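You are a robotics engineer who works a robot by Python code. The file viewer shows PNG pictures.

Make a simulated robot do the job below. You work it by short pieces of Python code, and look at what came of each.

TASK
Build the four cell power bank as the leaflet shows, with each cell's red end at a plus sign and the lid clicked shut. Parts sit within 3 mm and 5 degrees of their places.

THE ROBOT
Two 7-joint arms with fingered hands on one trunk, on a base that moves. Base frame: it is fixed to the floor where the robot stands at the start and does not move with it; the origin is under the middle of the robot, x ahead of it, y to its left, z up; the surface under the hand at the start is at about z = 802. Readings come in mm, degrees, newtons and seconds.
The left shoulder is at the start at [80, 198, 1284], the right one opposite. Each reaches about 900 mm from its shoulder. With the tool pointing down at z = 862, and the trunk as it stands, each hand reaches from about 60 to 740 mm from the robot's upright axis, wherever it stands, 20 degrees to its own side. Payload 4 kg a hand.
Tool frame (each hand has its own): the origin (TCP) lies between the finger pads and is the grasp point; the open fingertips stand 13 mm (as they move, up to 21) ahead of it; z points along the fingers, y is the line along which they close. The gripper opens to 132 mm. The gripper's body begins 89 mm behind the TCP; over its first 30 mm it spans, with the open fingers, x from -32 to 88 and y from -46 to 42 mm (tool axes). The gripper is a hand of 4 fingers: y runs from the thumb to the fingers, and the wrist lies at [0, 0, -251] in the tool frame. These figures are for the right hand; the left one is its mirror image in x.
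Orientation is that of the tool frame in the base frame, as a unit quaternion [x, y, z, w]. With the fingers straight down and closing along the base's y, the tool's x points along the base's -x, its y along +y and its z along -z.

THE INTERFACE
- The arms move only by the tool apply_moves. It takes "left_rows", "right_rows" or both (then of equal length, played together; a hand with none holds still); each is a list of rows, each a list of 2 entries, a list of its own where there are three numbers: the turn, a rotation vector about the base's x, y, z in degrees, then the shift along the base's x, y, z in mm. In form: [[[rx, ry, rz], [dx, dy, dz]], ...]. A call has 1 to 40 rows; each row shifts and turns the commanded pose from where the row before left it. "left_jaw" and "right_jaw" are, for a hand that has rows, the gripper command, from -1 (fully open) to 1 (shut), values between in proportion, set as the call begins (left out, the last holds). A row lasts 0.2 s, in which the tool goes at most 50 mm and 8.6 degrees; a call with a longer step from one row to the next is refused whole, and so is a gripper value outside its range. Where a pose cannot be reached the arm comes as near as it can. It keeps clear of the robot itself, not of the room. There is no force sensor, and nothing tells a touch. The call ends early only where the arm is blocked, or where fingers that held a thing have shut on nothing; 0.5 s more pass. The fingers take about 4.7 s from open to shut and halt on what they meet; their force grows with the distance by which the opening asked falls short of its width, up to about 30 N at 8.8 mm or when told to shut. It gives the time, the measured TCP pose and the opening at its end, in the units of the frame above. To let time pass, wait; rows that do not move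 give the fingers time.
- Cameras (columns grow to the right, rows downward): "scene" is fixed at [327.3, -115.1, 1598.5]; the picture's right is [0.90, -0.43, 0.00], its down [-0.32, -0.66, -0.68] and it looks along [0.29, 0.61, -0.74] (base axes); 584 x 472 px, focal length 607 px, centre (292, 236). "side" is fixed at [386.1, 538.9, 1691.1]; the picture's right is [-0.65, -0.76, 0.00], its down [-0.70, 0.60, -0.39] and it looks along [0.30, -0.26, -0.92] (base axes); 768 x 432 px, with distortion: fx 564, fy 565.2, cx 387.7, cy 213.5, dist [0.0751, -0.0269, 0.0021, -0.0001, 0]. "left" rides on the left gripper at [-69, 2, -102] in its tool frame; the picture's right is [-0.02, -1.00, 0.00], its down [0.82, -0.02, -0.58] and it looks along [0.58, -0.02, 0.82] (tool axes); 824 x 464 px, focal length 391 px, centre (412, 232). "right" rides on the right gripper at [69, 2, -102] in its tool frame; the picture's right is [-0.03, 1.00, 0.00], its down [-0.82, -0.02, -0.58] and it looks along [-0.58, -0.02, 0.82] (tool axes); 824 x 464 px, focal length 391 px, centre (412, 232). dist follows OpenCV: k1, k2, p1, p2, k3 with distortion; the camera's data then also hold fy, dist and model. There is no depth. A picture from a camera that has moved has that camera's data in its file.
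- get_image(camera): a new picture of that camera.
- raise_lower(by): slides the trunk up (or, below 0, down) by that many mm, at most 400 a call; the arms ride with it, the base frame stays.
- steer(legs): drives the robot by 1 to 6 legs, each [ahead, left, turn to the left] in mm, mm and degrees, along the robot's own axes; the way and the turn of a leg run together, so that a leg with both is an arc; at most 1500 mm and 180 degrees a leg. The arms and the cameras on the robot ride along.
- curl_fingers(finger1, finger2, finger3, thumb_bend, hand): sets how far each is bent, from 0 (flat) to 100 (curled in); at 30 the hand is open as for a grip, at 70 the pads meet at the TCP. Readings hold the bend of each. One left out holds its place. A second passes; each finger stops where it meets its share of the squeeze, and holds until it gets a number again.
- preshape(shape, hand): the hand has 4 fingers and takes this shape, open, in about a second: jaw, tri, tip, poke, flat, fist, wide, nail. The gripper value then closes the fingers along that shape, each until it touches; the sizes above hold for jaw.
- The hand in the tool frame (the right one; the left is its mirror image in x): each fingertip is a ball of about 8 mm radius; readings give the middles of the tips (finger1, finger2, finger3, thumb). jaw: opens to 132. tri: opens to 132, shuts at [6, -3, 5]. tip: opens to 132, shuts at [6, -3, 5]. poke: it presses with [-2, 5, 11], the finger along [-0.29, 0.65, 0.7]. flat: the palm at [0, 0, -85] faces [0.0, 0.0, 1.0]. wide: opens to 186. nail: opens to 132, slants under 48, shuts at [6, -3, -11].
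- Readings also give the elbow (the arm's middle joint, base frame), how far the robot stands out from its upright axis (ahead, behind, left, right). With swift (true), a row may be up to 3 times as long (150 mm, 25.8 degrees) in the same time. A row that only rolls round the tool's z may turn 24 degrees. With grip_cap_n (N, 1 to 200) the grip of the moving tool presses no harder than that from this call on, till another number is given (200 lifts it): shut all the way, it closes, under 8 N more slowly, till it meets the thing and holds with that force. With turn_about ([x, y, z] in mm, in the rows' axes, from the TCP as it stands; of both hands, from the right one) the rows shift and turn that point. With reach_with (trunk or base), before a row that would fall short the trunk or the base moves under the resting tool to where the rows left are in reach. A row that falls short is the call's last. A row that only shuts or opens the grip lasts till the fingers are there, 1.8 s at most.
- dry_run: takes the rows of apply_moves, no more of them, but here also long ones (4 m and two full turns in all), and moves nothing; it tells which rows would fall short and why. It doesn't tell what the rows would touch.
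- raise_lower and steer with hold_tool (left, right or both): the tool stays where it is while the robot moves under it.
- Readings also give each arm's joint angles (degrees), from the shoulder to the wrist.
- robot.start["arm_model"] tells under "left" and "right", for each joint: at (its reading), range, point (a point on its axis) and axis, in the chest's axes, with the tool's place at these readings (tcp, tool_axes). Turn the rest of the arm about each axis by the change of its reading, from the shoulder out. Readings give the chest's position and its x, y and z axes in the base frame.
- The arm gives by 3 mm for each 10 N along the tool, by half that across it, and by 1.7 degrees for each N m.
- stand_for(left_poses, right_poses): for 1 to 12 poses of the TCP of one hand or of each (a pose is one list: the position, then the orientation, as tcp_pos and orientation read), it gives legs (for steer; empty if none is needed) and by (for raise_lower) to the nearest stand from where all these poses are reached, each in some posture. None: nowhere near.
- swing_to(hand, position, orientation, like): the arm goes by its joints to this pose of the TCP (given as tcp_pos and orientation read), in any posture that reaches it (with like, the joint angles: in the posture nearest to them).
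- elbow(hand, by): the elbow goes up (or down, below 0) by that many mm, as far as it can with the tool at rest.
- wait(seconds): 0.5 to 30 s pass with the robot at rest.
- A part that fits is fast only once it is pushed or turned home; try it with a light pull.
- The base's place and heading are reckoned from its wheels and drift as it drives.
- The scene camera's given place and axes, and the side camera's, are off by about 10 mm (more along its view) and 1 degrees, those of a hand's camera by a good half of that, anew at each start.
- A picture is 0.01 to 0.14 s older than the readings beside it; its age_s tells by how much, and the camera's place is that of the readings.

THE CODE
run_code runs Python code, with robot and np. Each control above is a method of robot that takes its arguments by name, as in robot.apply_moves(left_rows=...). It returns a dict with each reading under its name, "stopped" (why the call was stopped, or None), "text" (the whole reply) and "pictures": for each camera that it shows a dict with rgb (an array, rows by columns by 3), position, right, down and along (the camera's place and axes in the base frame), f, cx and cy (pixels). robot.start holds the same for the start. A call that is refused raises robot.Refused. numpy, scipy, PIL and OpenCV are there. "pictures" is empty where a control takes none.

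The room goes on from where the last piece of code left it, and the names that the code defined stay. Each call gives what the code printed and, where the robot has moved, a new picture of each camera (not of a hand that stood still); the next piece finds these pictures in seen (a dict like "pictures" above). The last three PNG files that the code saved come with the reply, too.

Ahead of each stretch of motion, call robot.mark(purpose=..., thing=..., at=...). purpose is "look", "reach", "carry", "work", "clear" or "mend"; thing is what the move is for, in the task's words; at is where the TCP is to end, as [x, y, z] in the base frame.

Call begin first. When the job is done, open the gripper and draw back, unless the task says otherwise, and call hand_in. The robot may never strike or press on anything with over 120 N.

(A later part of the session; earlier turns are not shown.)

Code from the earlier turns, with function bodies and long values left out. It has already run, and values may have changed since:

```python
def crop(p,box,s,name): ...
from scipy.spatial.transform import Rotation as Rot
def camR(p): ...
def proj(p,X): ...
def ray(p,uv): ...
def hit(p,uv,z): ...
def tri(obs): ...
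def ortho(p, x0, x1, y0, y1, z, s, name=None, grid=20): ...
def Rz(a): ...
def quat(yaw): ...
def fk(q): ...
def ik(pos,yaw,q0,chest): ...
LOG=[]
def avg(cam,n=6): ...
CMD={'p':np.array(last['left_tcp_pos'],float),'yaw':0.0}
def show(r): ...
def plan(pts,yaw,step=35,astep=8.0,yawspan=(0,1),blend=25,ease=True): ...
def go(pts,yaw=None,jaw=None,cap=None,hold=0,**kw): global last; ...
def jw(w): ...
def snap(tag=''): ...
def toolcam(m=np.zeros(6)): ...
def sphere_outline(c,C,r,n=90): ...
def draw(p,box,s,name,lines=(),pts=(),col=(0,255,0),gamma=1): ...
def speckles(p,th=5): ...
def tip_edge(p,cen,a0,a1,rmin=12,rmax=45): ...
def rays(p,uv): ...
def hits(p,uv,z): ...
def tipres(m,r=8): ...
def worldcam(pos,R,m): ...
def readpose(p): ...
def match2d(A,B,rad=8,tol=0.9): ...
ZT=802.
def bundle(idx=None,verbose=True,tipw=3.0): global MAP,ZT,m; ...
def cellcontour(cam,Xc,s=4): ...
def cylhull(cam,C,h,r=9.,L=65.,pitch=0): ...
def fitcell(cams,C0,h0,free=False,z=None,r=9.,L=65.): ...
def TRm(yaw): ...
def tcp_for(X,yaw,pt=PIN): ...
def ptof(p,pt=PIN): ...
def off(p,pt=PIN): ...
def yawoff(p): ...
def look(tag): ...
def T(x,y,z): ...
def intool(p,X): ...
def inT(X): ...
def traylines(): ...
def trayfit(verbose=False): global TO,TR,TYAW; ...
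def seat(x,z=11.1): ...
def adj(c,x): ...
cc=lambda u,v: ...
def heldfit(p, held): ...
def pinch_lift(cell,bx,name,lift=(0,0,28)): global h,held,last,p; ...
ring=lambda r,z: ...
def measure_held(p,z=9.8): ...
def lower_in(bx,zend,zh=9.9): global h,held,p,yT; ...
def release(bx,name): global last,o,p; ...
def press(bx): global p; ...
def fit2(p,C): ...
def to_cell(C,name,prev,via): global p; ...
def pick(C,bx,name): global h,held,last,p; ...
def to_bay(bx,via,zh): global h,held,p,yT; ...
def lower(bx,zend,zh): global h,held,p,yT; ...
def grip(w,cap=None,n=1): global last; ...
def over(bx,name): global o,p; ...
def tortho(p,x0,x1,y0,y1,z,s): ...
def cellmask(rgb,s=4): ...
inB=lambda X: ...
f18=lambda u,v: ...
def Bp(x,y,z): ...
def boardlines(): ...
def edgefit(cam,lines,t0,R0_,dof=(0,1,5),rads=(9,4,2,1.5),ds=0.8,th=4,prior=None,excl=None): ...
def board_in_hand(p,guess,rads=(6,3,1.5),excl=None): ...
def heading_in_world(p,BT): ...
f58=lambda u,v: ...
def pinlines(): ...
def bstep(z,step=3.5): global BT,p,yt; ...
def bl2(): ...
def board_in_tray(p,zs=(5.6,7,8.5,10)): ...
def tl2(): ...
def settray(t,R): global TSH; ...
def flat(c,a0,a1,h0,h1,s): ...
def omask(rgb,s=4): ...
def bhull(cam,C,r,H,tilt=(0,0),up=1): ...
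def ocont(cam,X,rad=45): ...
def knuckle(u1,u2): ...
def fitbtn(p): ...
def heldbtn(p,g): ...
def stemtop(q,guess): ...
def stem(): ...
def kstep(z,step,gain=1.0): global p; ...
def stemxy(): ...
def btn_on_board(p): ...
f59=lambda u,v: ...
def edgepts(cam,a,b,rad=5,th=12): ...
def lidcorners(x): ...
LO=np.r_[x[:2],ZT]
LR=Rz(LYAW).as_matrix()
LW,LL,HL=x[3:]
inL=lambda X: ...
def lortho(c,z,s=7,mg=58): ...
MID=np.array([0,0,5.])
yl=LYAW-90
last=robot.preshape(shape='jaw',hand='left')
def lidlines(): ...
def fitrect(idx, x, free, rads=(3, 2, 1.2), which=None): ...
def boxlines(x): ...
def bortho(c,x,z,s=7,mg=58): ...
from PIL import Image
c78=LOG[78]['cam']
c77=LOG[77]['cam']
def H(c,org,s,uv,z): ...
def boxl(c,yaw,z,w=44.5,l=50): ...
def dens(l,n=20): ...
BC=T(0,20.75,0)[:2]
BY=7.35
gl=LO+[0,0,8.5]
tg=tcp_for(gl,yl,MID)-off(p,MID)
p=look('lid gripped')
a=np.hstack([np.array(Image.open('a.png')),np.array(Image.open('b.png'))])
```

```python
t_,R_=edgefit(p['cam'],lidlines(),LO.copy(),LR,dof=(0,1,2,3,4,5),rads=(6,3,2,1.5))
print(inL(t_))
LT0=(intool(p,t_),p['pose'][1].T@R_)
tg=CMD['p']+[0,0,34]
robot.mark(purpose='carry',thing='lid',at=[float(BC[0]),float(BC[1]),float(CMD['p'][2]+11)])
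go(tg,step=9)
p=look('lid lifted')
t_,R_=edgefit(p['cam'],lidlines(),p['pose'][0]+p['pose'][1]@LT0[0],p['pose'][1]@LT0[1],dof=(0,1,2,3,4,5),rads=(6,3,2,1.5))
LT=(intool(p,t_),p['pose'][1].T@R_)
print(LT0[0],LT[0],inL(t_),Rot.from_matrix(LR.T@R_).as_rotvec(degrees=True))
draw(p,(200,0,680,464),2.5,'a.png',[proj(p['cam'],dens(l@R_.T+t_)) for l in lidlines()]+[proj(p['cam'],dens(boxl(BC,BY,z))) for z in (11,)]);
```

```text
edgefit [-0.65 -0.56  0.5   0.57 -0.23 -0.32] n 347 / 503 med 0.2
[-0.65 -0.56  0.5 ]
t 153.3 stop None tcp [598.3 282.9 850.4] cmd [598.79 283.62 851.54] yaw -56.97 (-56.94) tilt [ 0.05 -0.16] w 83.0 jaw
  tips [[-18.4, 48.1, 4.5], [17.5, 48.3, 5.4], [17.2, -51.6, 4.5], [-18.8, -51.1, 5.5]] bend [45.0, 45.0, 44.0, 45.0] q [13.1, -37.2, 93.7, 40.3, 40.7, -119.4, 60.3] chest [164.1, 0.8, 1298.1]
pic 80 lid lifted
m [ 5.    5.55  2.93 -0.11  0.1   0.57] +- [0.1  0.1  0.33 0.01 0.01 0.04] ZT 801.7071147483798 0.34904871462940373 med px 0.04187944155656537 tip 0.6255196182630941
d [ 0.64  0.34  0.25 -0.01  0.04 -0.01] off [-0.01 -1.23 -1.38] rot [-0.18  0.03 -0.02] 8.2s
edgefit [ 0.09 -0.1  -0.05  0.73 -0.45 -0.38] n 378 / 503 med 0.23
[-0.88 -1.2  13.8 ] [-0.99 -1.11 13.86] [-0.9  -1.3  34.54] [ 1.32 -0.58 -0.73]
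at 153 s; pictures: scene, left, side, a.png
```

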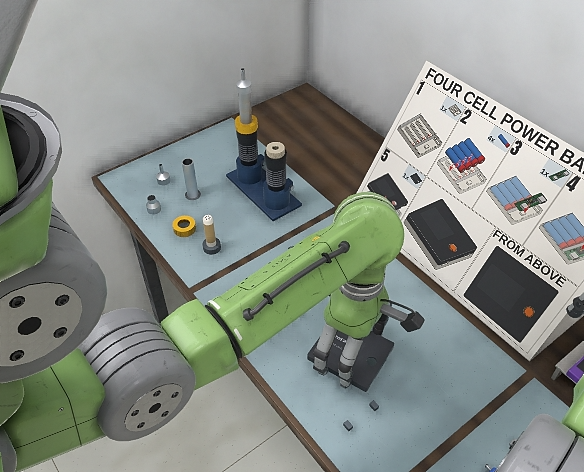

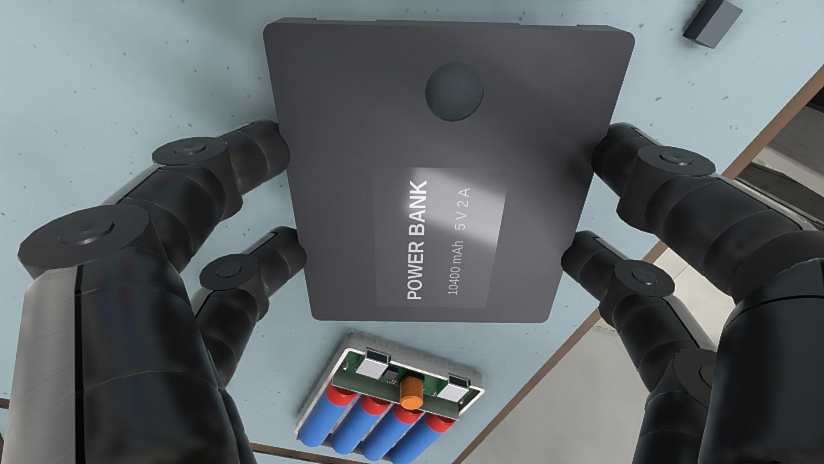

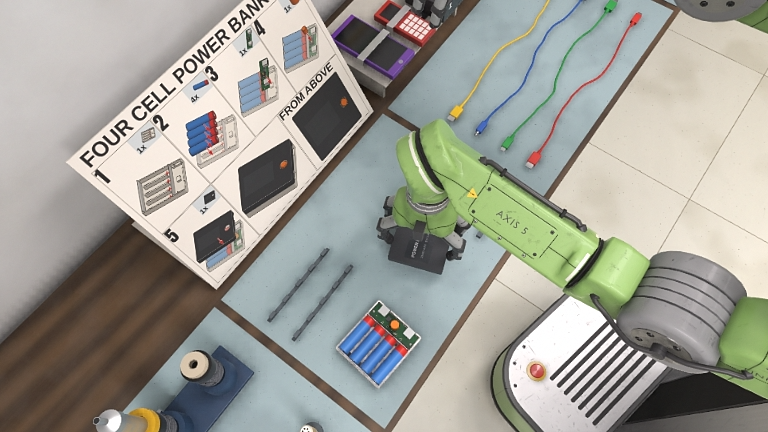

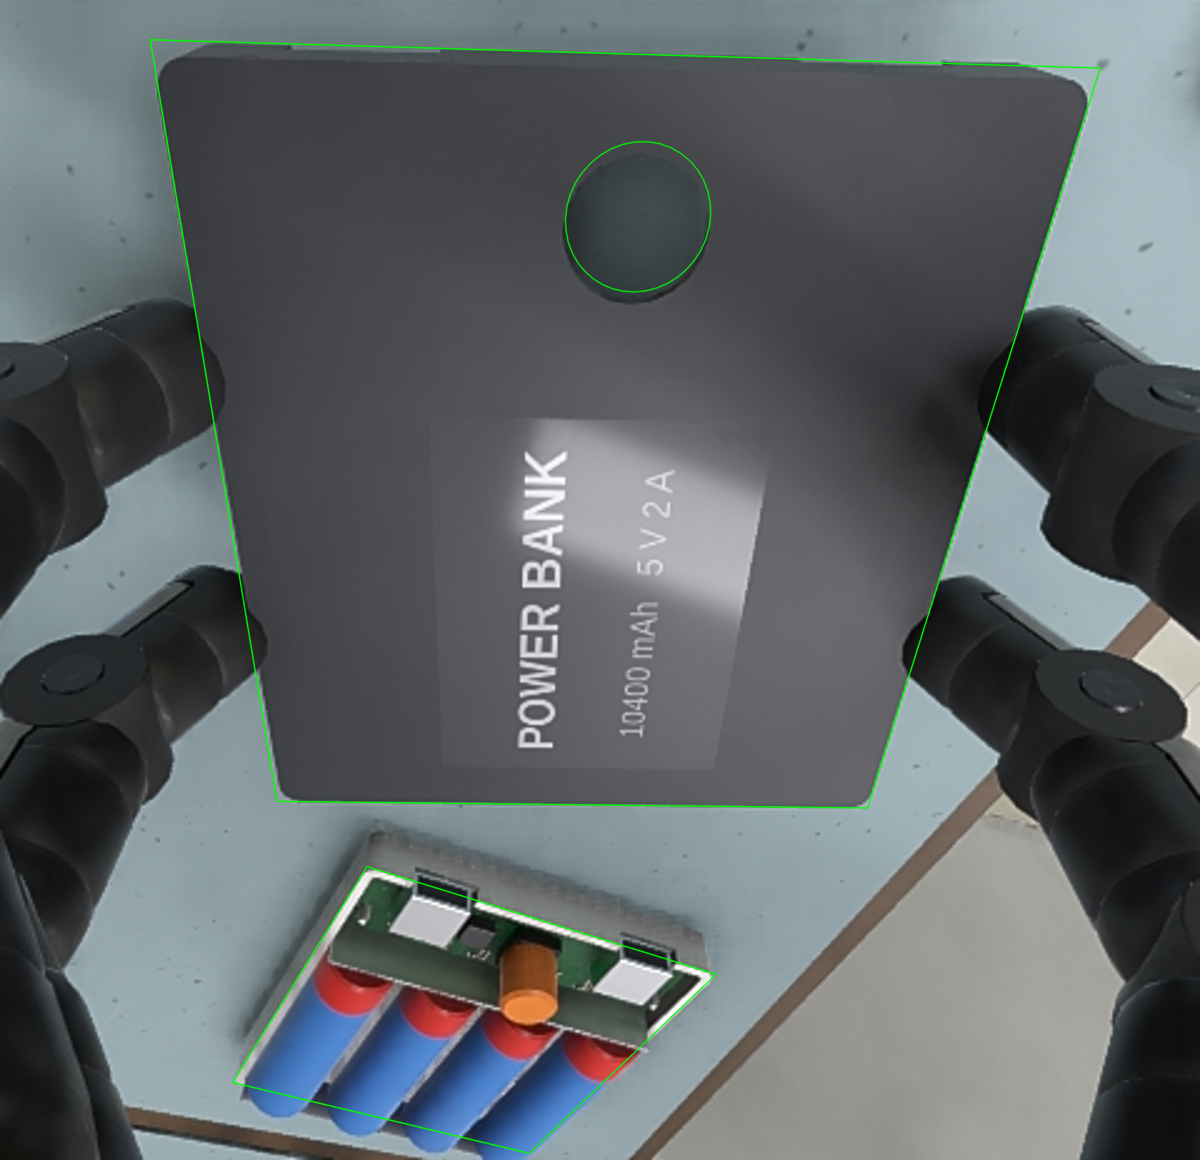

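```python
def lidl2():
    w,l=LW/2,LL/2;L=lidlines()
    return [np.array([(-w,l-4,HL),(-w,28,HL)]),np.array([(-w,8,HL),(-w,-8,HL)]),np.array([(-w,-29,HL),(-w,-l+4,HL)]),
            np.array([(w,l-4,HL),(w,28,HL)]),np.array([(w,8,HL),(w,-8,HL)]),np.array([(w,-29,HL),(w,-l+4,HL)]),
            np.array([(-w+4,l,HL),(w-4,l,HL)]),L[1],np.array([(-16,-l,0),(16,-l,0)])]
q=LOG[79]
t_,R_=edgefit(q['cam'],lidl2(),LO.copy(),LR,dof=(0,1,5),rads=(5,3,2,1.5),th=3)
t_,R_=edgefit(q['cam'],lidl2(),t_,R_,dof=(0,1,2,3,4,5),rads=(2,1.5),th=3)
LT0=(intool(q,t_),q['pose'][1].T@R_);print(inL(t_),Rot.from_matrix(LR.T@R_).as_rotvec(degrees=True))
def lidin(p,LT,rads=(2.5,1.5),dof=(0,1,2,3,4,5)):
    t_,R_=edgefit(p['cam'],lidl2(),p['pose'][0]+p['pose'][1]@LT[0],p['pose'][1]@LT[1],dof=dof,rads=rads,th=3)
    return (intool(p,t_),p['pose'][1].T@R_),t_,R_
LT,t_,R_=lidin(p,LT0)
print(LT0[0],LT[0],inL(t_),Rot.from_matrix(LR.T@R_).as_rotvec(degrees=True))
draw(p,(200,0,680,464),2.5,'a.png',[proj(p['cam'],dens(l@R_.T+t_)) for l in lidlines()+lidl2()])
draw(p,(280,320,500,464),6,'b.png',[proj(p['cam'],dens(boxl(BC,BY,z))) for z in (0,11)]);
crop(p,(280,320,500,464),6,'c.png')
```

```text
edgefit [-0.61  0.31 -0.35] n 284 / 290 med 0.3
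edgefit [ 0.   -0.06  0.2   0.02 -0.19 -0.02] n 284 / 290 med 0.1
[-0.61  0.25  0.2 ] [ 0.02 -0.19 -0.37]
edgefit [-0.09  0.11 -0.17  0.6  -0.12 -0.04] n 288 / 290 med 0.11
[-0.08 -1.13 14.09] [ 0.04 -1.22 14.27] [-1.02 -0.28 34.13] [ 0.63 -0.22 -0.44]
at 153 s; pictures: a.png, b.png, c.png
```

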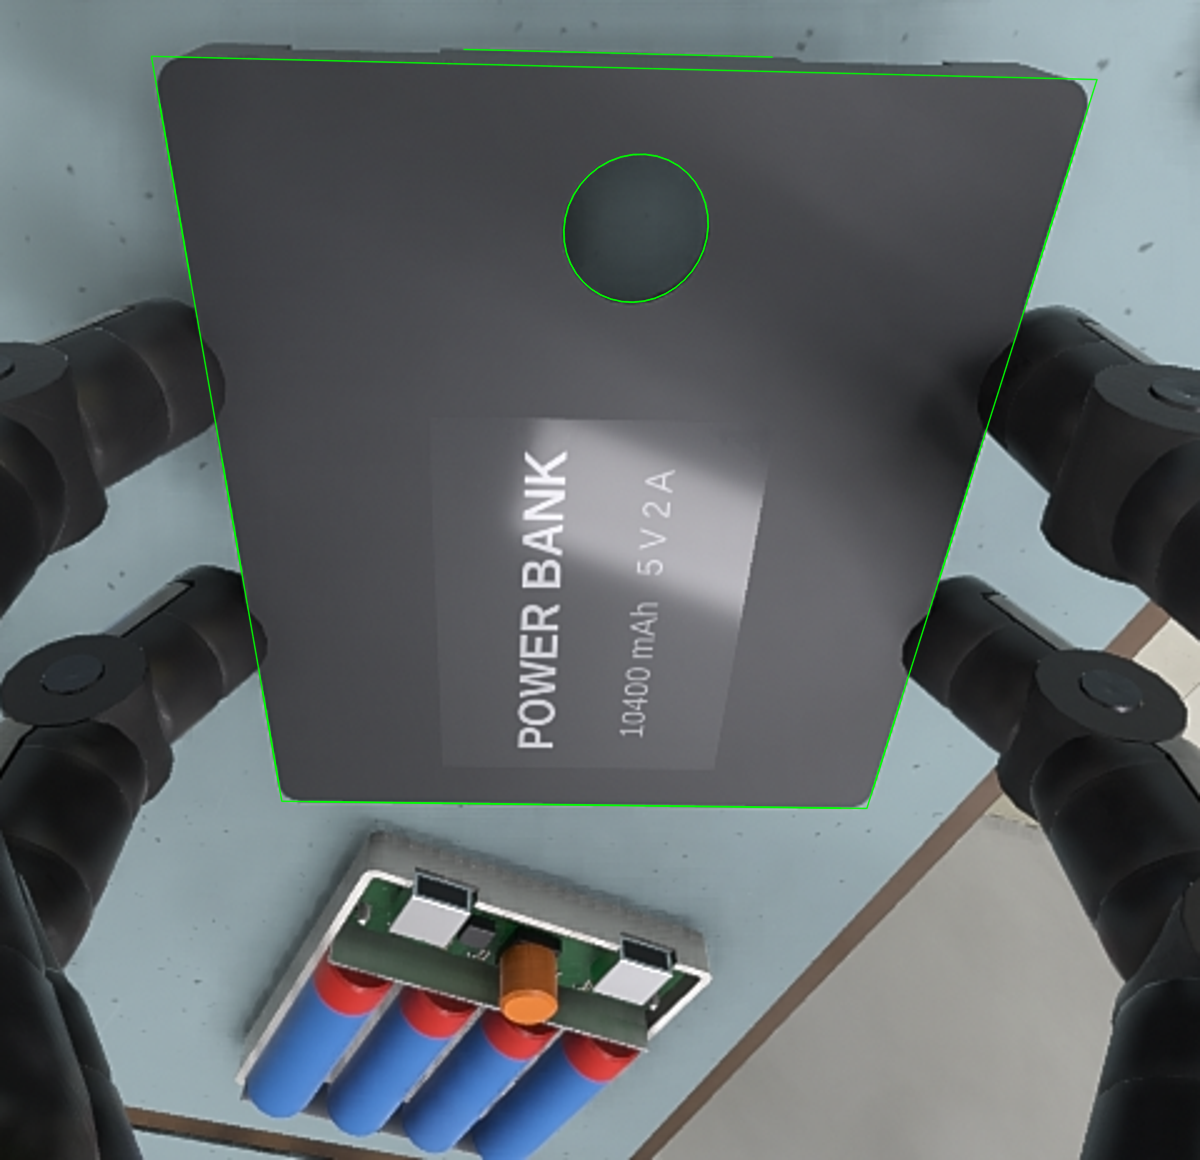

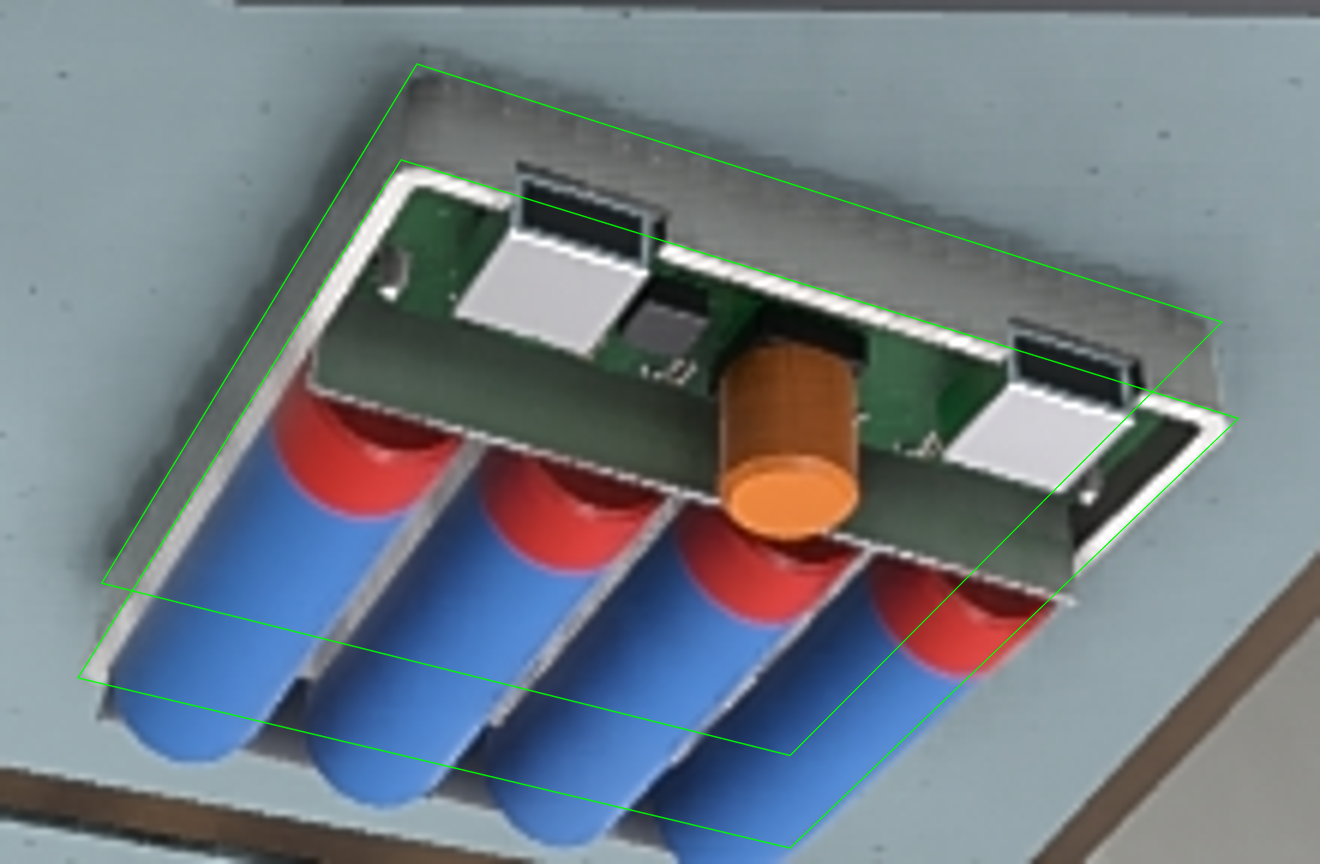

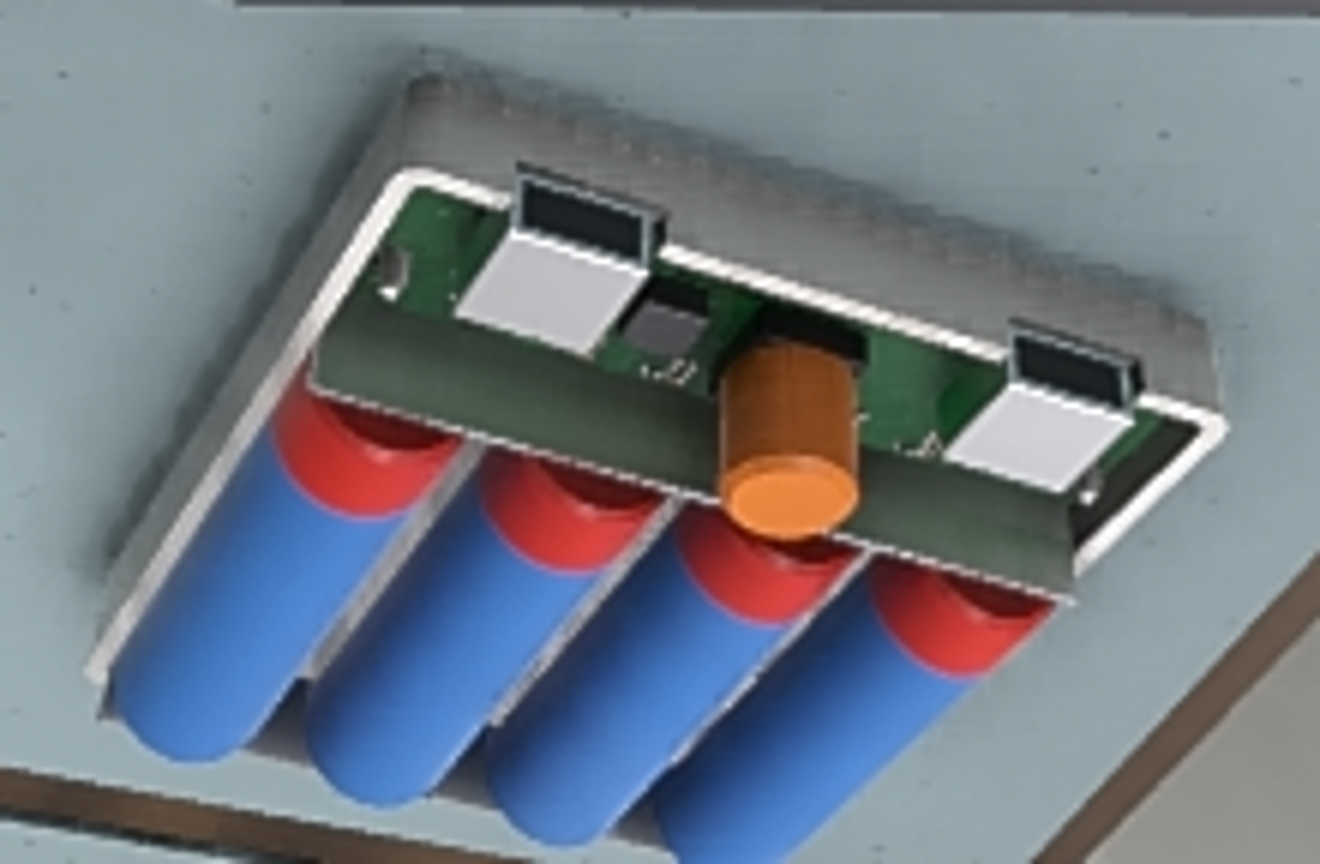

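```python
yl2=CMD['yaw']+(BY-heading_in_world(p,LT));print(yl2)
assert -84<yl2<-80.5
BR=Rot.from_euler('z',BY,degrees=True).as_matrix()
def B(x,y,z): return np.r_[BC,ZT]+BR@np.array([x,y,z])
def inB(X): return BR.T@(np.array(X)-np.r_[BC,ZT])
o_=np.array([0.1,-0.3,-1.4])
print([ (i,off(LOG[i],MID).round(1)) for i in (8,22,45,58,59,62,70,74)])
tg=tcp_for(B(0,0.2,22.5),yl2,LT[0])-o_
print(tg); assert np.linalg.norm(tg[:2]-BC)<4
pts=[tg+[0,0,16],tg]
rows=plan(pts,yl2,step=28,blend=8,yawspan=(0,0.8))
r=robot.dry_run(left_rows=rows);print(r['text'])
```

```text
-82.21183276785558
[(8, array([-3. , -1.2,  2.4])), (22, array([-1.5, -1.3,  2.1])), (45, array([-0.1,  0. , -1.6])), (58, array([-0.5, -0.9, -1.6])), (59, array([-0.4,  0. , -1.7])), (62, array([-0.8,  0.7, -1.8])), (70, array([-0.2, -0.4, -1.3])), (74, array([-0.6, -0.1, -1.9]))]
[523.7  440.21 839.87]
every row is in reach
left fingertips at the last pose, as now bent (base frame): [[575.0, 429.0, 833.0], [570.0, 465.0, 834.0], [471.0, 451.0, 834.0], [476.0, 415.0, 833.0]]
at 153 s; pictures: scene, side
```

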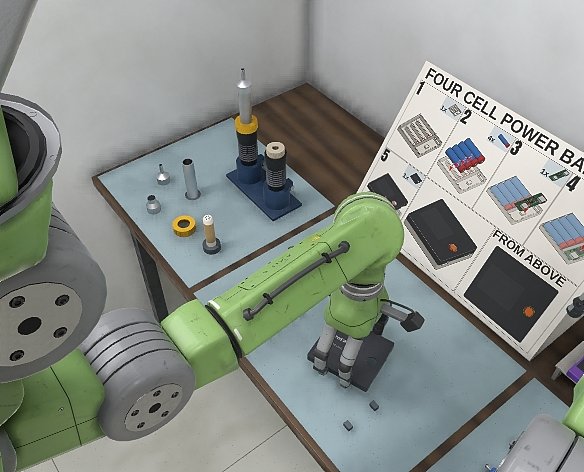

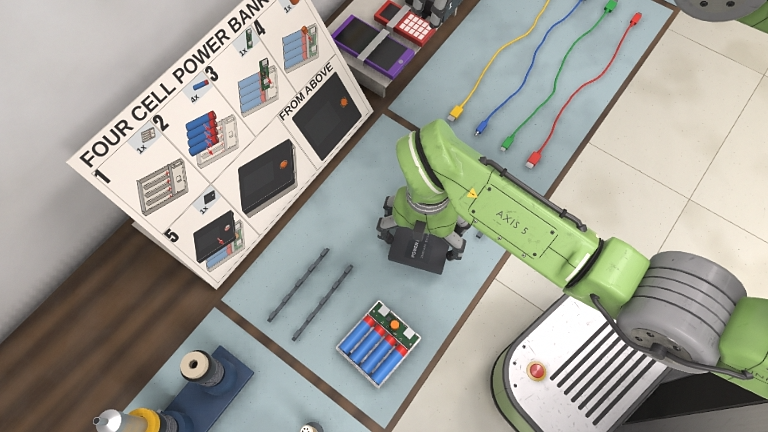

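```python
o_=np.array([-0.3,-0.3,-1.5])
tg=tcp_for(B(0,0.2,22.5),yl2,LT[0])-o_
robot.mark(purpose='carry',thing='lid',at=[float(v) for v in tg-[0,0,11.5]])
go([tg+[0,0,14],tg],yaw=yl2,step=28,blend=8,yawspan=(0,0.8))
p=look('lid over tray')
LT,t_,R_=lidin(p,LT)
print(LT[0],'lid in box',inB(t_),Rot.from_matrix(BR.T@R_).as_rotvec(degrees=True))
tt=np.linspace(0,2*np.pi,40)
def btn(z): return np.array([B(-1.85+6.2*np.cos(a),-35.05+6.2*np.sin(a),z) for a in tt])
def lidpic(p):
    draw(p,(240,0,660,160),3.6,'a.png',[proj(p['cam'],dens(boxl(BC,BY,z))) for z in (0,11)]+[proj(p['cam'],btn(23.3))],gamma=.7)
    draw(p,(240,0,660,160),3.6,'b.png',gamma=.7)
lidpic(p)
```

```text
t 156.1 stop None tcp [524.4 441.7 838.6] cmd [524.1  440.21 839.97] yaw -81.97 (-82.21) tilt [0.14 0.33] w 83.0 jaw
  tips [[-18.4, 48.1, 4.5], [17.5, 48.3, 5.4], [17.2, -51.6, 4.5], [-18.8, -51.1, 5.5]] bend [45.0, 45.0, 44.0, 45.0] q [40.4, -32.2, 83.3, 48.1, 42.2, -122.4, 9.8] chest [163.8, 1.2, 1298.1]
pic 81 lid over tray
m [ 5.01  5.56  2.93 -0.11  0.1   0.57] +- [0.1  0.09 0.33 0.01 0.01 0.04] ZT 801.6992471325615 0.34870428096433176 med px 0.04191591205743142 tip 0.6258379875568143
d [ 0.46  0.41 -0.09 -0.04  0.1   0.03] off [ 0.61  1.26 -1.11] rot [ 0.29 -0.03  0.24] 7.6s
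edgefit [ 0.02 -0.04  0.01  0.04  0.04 -0.01] n 287 / 290 med 0.12
[-0.   -1.21 14.26] lid in box [ 1.06  1.63 22.99] [ 1.1  -0.37  0.25]
at 156 s; pictures: scene, left, side, a.png, b.png
```

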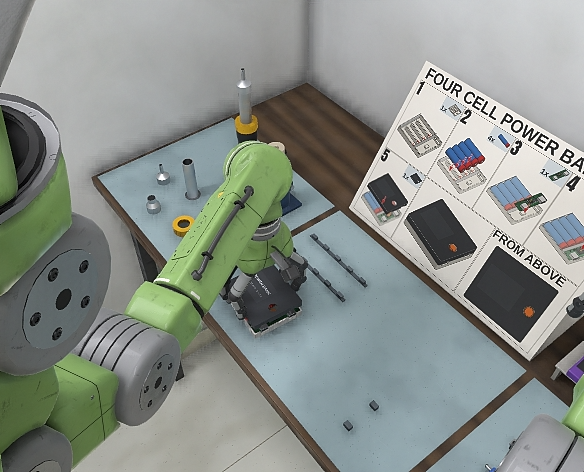

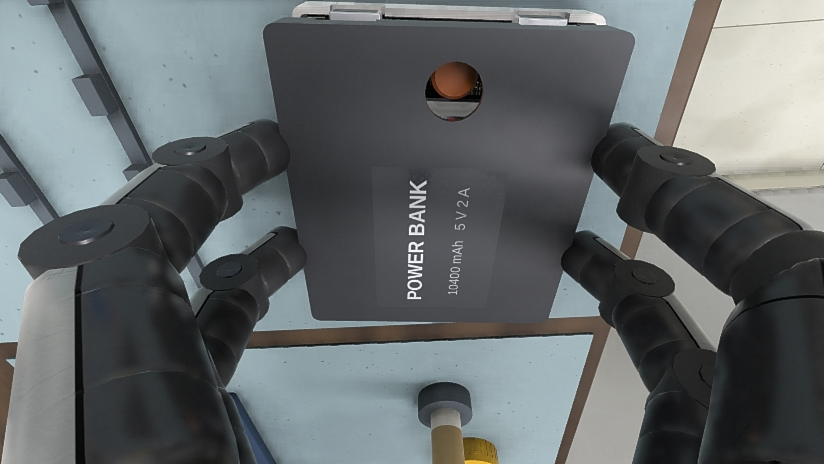

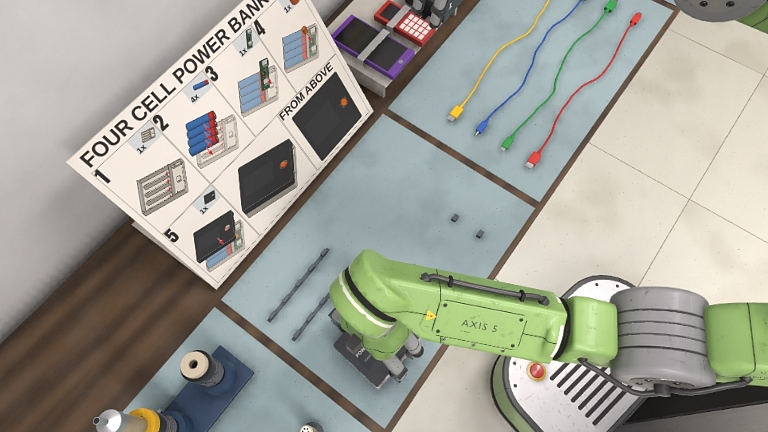

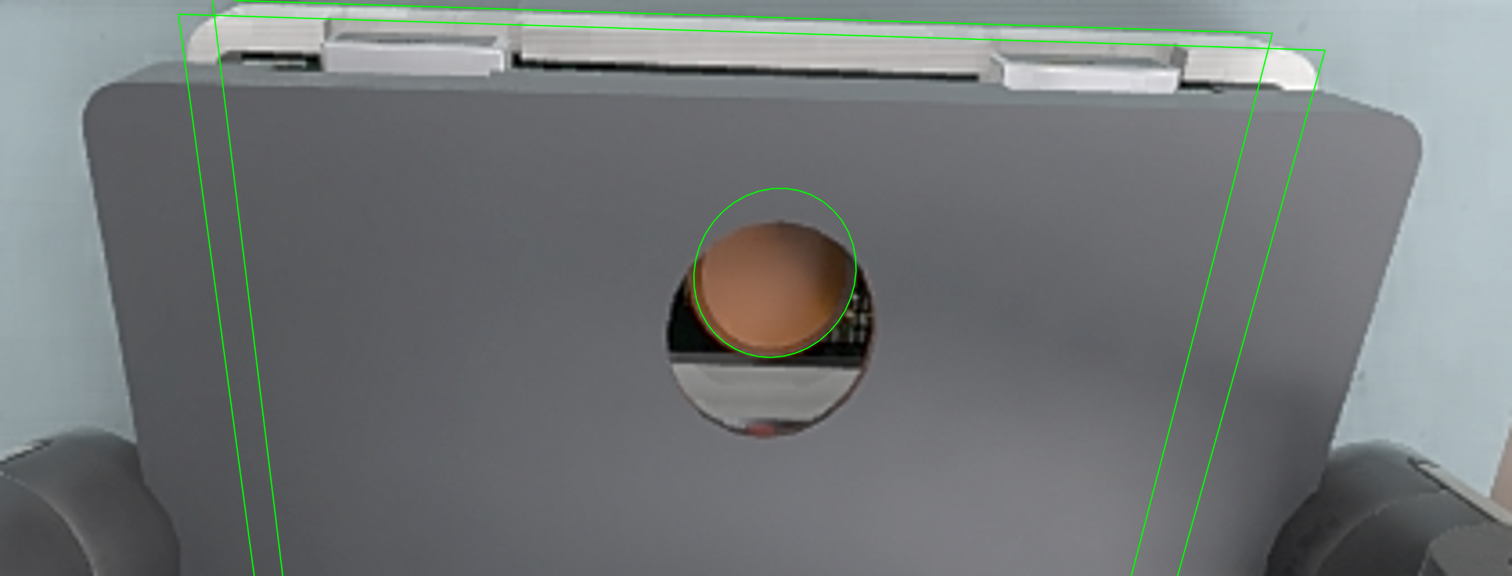

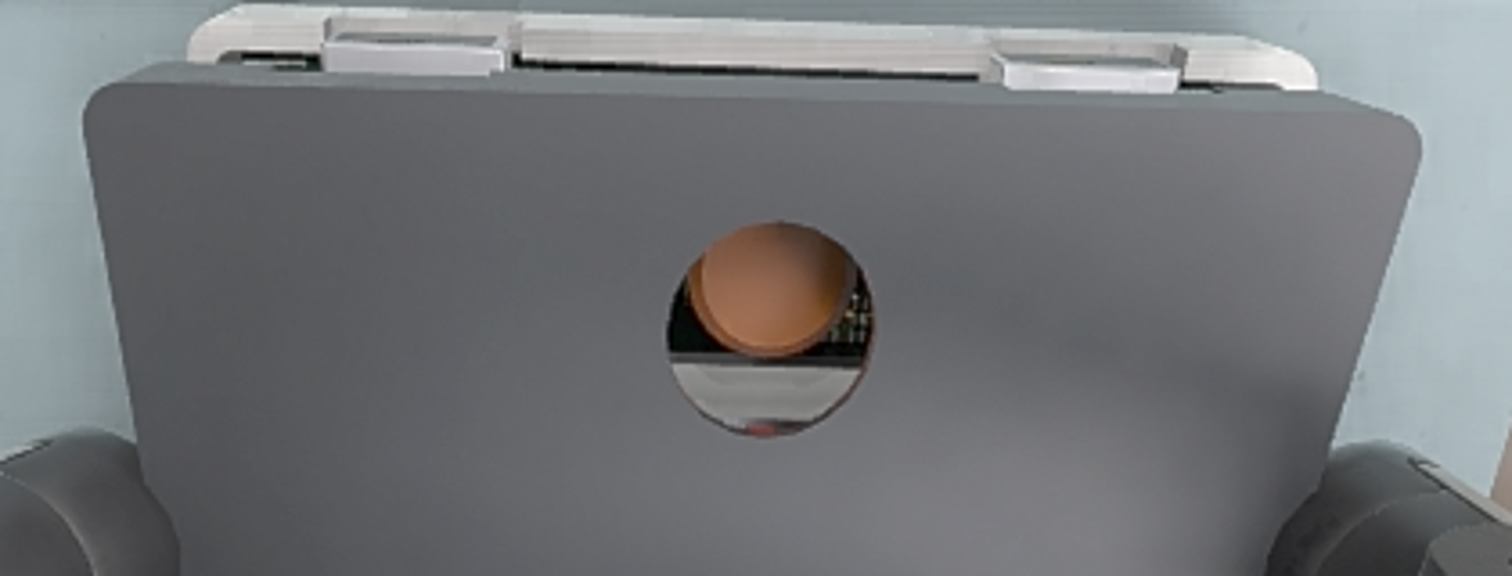

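```python
TILT=np.zeros(3)
def nudge(d,rot=(0,0,0),n=2,hold=0,**a):
    global last,TILT
    d=np.array(d,float);rot=np.array(rot,float)
    rows=[[[float(v) for v in rot/n],[float(v) for v in d/n]]]*n+[[[0,0,0],[0,0,0]]]*hold
    last=robot.apply_moves(left_rows=rows,**a)
    CMD['p']=CMD['p']+d;CMD['yaw']=CMD['yaw']+rot[2];TILT=TILT+np.r_[rot[:2],0]
    show(last)
    if last['stopped']: print(last['text']);raise RuntimeError('stopped')
def lidlook(tag,rads=(2.5,1.5)):
    global p,LT,t_,R_
    p=look(tag);LT,t_,R_=lidin(p,LT,rads=rads)
    print(LT[0],'lid in box',inB(t_),Rot.from_matrix(BR.T@R_).as_rotvec(degrees=True));lidpic(p)
rot=BR@np.array([-0.8,0.25,-0.15])
d=B(0.1,0.4,17.3)-t_-np.cross(np.radians(rot),t_-p['pose'][0]);print(d);assert np.abs(d).max()<7
nudge(d,rot,n=2)
lidlook('lid 17')
```

```text
[-0.75 -1.14 -5.69]
t 156.8 stop None tcp [524.4 438.9 833.7] cmd [523.34 439.06 834.28] yaw -82.62 (-82.36) tilt [-0.37 -0.59] w 83.0 jaw
  tips [[-18.4, 48.1, 4.5], [17.5, 48.3, 5.4], [17.2, -51.6, 4.5], [-18.8, -51.1, 5.5]] bend [45.0, 45.0, 44.0, 45.0] q [40.4, -31.8, 82.8, 47.3, 42.5, -122.5, 9.3] chest [164.0, 1.3, 1298.1]
pic 82 lid 17
m [ 5.01  5.55  2.94 -0.11  0.1   0.57] +- [0.1  0.09 0.33 0.01 0.01 0.04] ZT 801.7017292287765 0.34843197504282736 med px 0.04213333064258107 tip 0.6245837907490404
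d [-0.36  0.18  0.13  0.01  0.04  0.08] off [-0.01 -0.41 -0.79] rot [-0.56  0.45 -0.13] 6.6s
edgefit [-0.01  0.05 -0.02 -0.04 -0.03  0.01] n 287 / 290 med 0.1
[ 0.05 -1.22 14.28] lid in box [-0.66 -1.05 17.36] [ 0.28  0.18 -0.26]
at 157 s; pictures: scene, left, side, a.png, b.png
```

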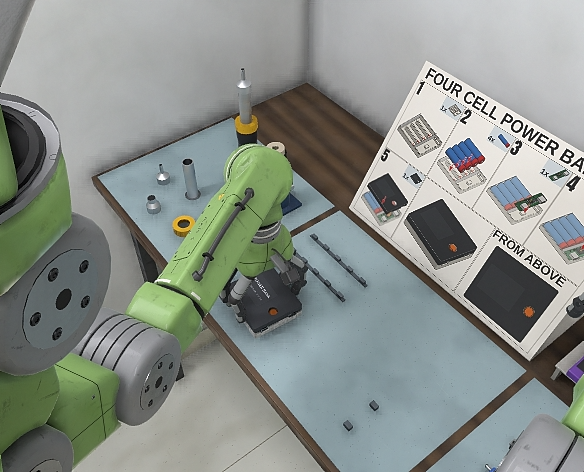

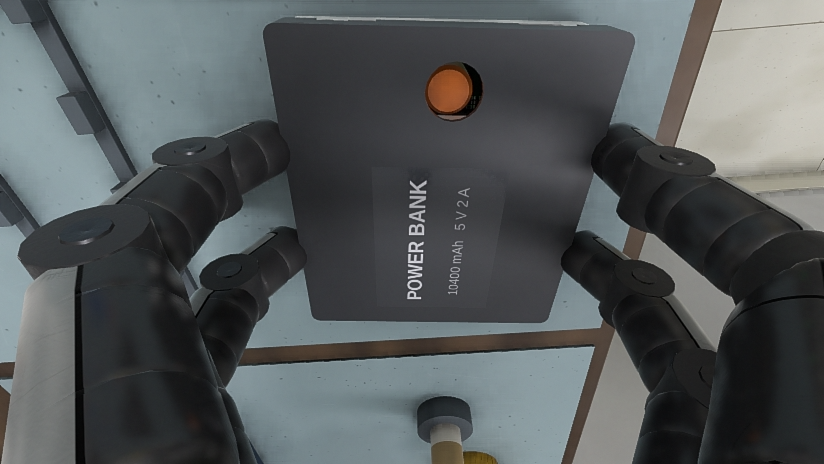

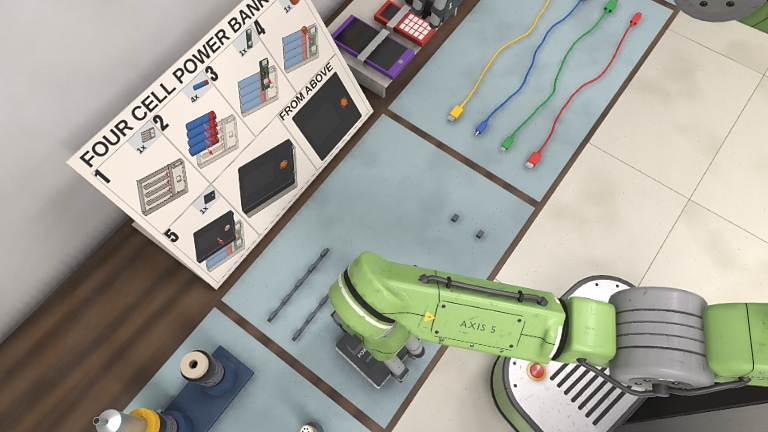

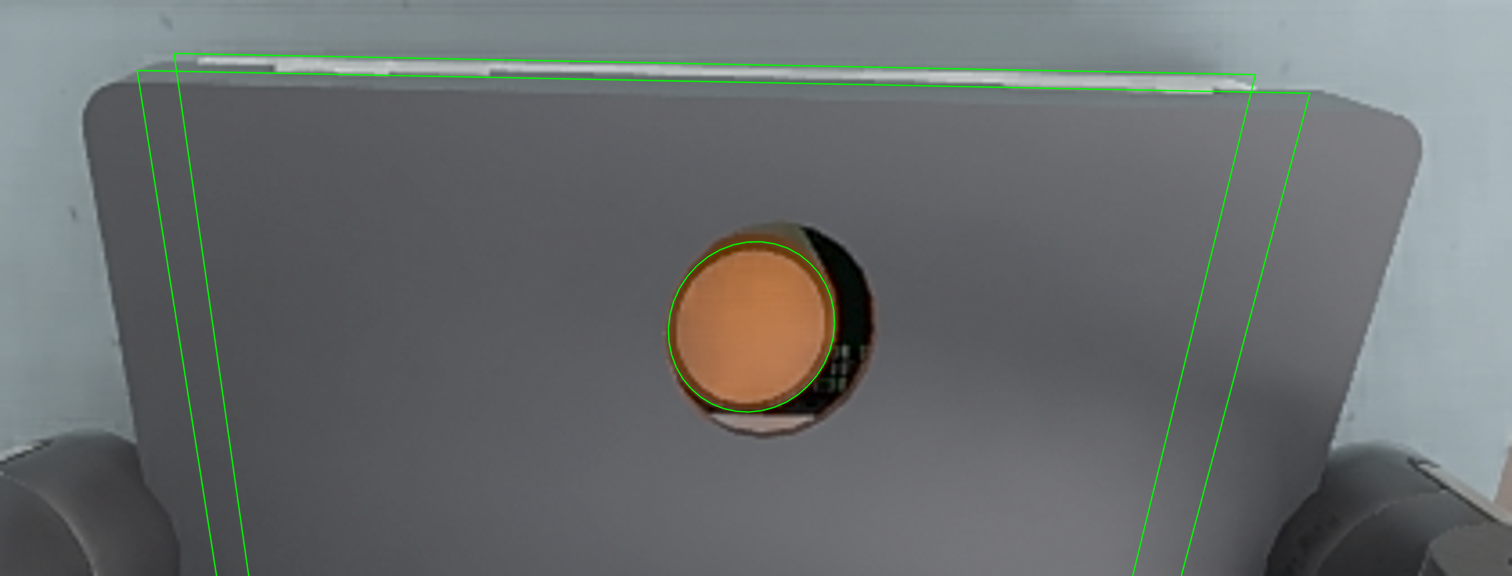

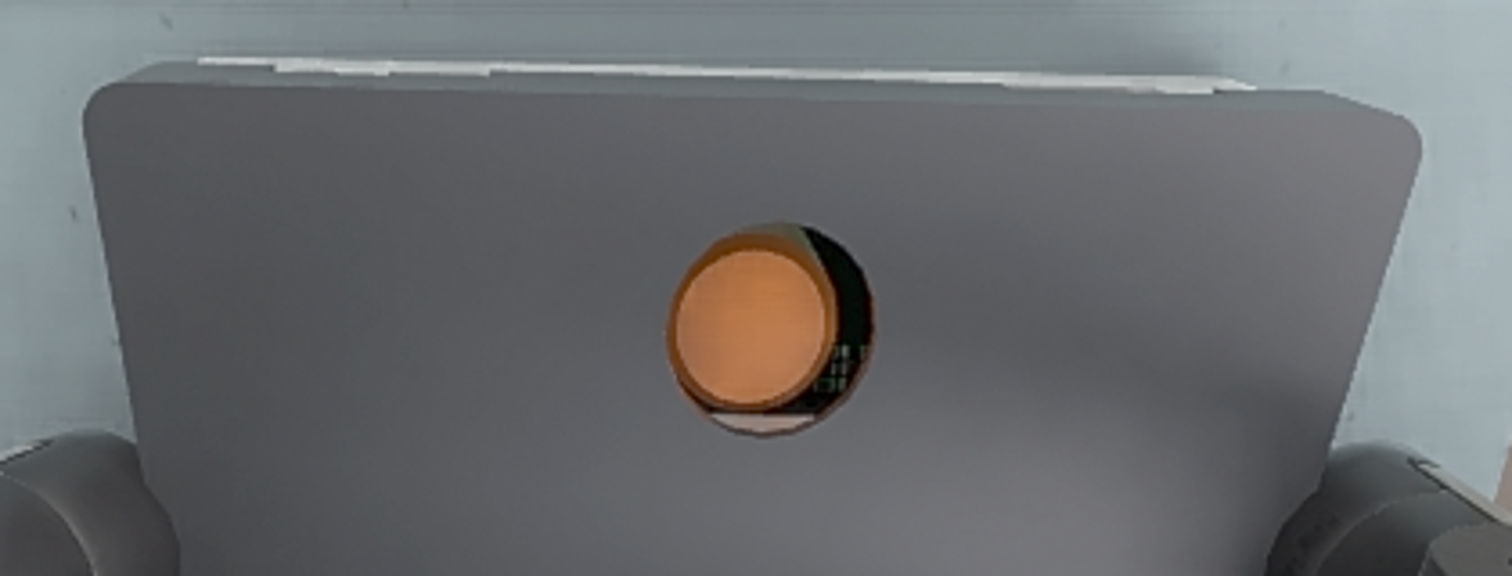

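```python
rot=BR@np.array([0,0,0.15])
d=B(0.0,0.2,16.7)-t_;print(d);assert np.abs(d).max()<3
nudge(d,rot,n=1)
lidlook('lid 16.6')
```

```text
[ 0.5   1.33 -0.66]
t 157.3 stop None tcp [523.  439.7 832.2] cmd [523.84 440.39 833.62] yaw -81.97 (-82.21) tilt [-0.02 -0.89] w 83.0 jaw
  tips [[-18.4, 48.1, 4.5], [17.5, 48.3, 5.4], [17.2, -51.6, 4.5], [-18.8, -51.1, 5.5]] bend [45.0, 45.0, 44.0, 45.0] q [40.8, -31.6, 82.5, 47.1, 42.7, -122.1, 9.2] chest [163.9, 1.2, 1298.1]
pic 83 lid 16.6
m [ 5.01  5.56  2.94 -0.11  0.1   0.57] +- [0.1  0.09 0.33 0.01 0.01 0.04] ZT 801.6874467169487 0.3481825697087927 med px 0.04219938956005192 tip 0.6252250624285624
d [ 0.59  0.69  0.12  0.11  0.06 -0.1 ] off [-0.33 -0.57 -1.18] rot [-0.81  0.13  0.11] 9.2s
edgefit [ 0.   -0.03  0.01  0.02 -0.02 -0.01] n 290 / 290 med 0.14
[ 0.01 -1.21 14.27] lid in box [-0.37 -0.   16.24] [ 0.01 -0.13  0.12]
at 157 s; pictures: scene, side, a.png, b.png
```

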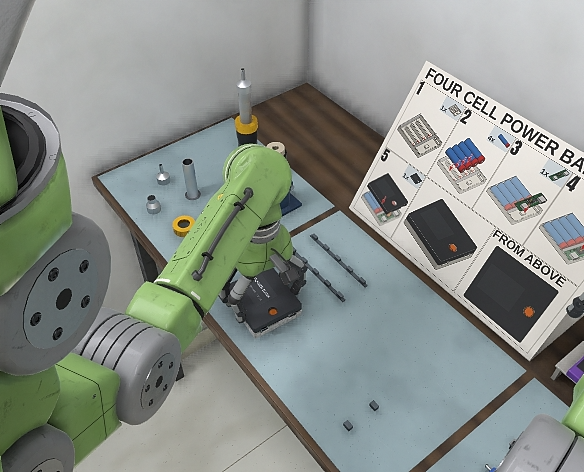

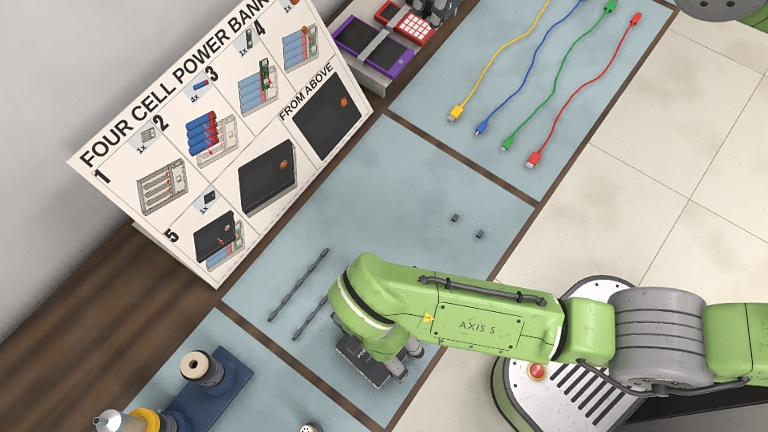

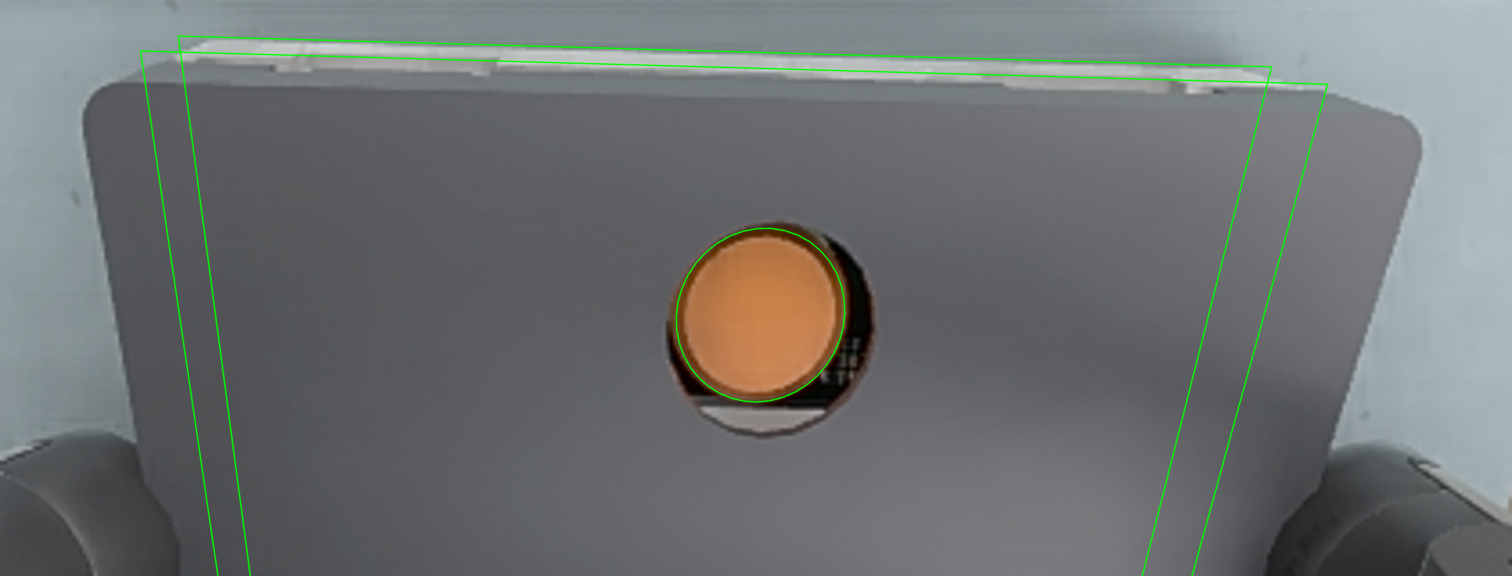

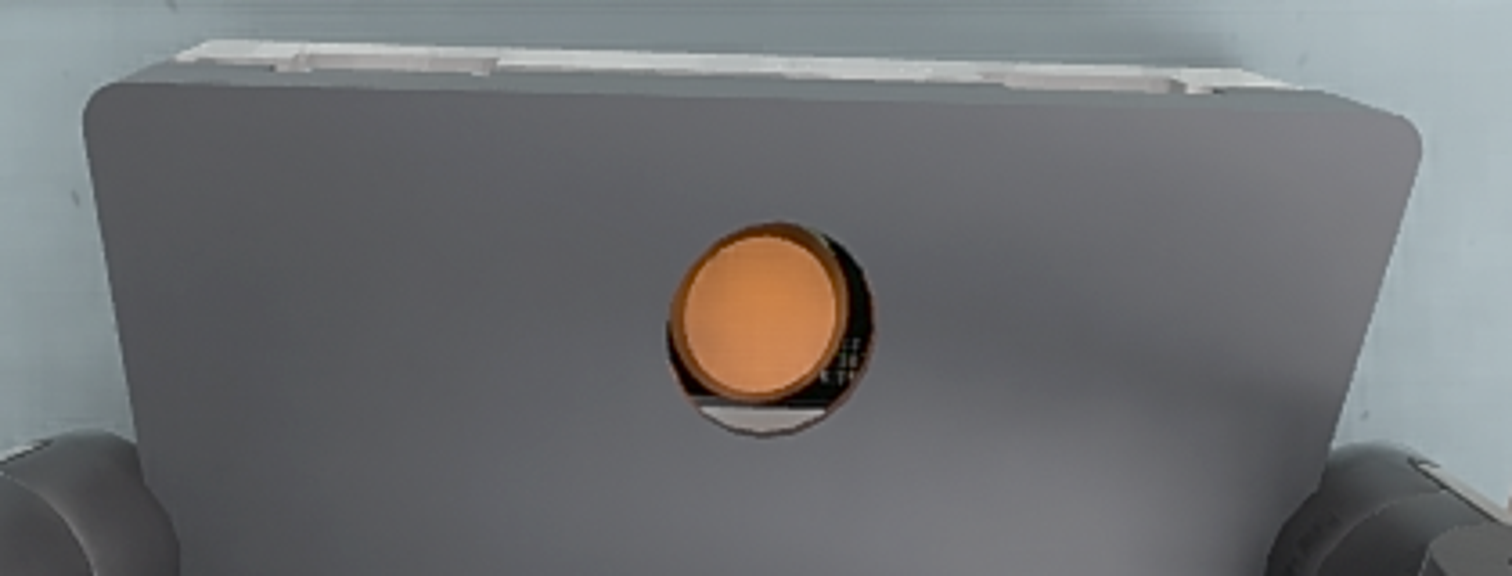

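```python
d1=BR@np.array([0.3,0.25,-1.0]);rows=[[[0,0,0],[float(v) for v in d1]],[[0,0,0],[0,0,-2.2]],[[0,0,0],[0,0,-2.2]]]
last=robot.apply_moves(left_rows=rows);CMD['p']=CMD['p']+d1+[0,0,-4.4];show(last)
lidlook('lid 11',rads=(5,2.5,1.5))
```

```text
t 158.1 stop None tcp [524.7 441.3 827.6] cmd [524.1  440.68 828.22] yaw -81.97 (-82.21) tilt [-0.02 -0.89] w 83.0 jaw
  tips [[-17.8, 48.6, 5.1], [17.5, 48.3, 5.4], [17.2, -51.6, 4.5], [-18.8, -51.1, 5.5]] bend [45.0, 45.0, 44.0, 45.0] q [40.8, -31.1, 81.7, 46.9, 42.2, -121.3, 8.7] chest [163.7, 1.1, 1298.1]
pic 84 lid 11
m [ 5.01  5.56  2.94 -0.11  0.1   0.57] +- [0.09 0.09 0.33 0.01 0.01 0.04] ZT 801.688860171259 0.3479170431149028 med px 0.04203973318438725 tip 0.6257378008378975
d [-0.04 -0.47  0.2   0.06  0.04 -0.04] off [-0.08 -0.28 -0.13] rot [-0.82  0.08  0.2 ] 8.3s
edgefit [-0.11  0.01  0.34 -0.02  0.22 -0.02] n 280 / 290 med 0.11
[ 0.02 -1.32 13.93] lid in box [ 0.1   0.5  12.22] [-0.02  0.05  0.2 ]
at 158 s; pictures: scene, left, side, a.png, b.png
```

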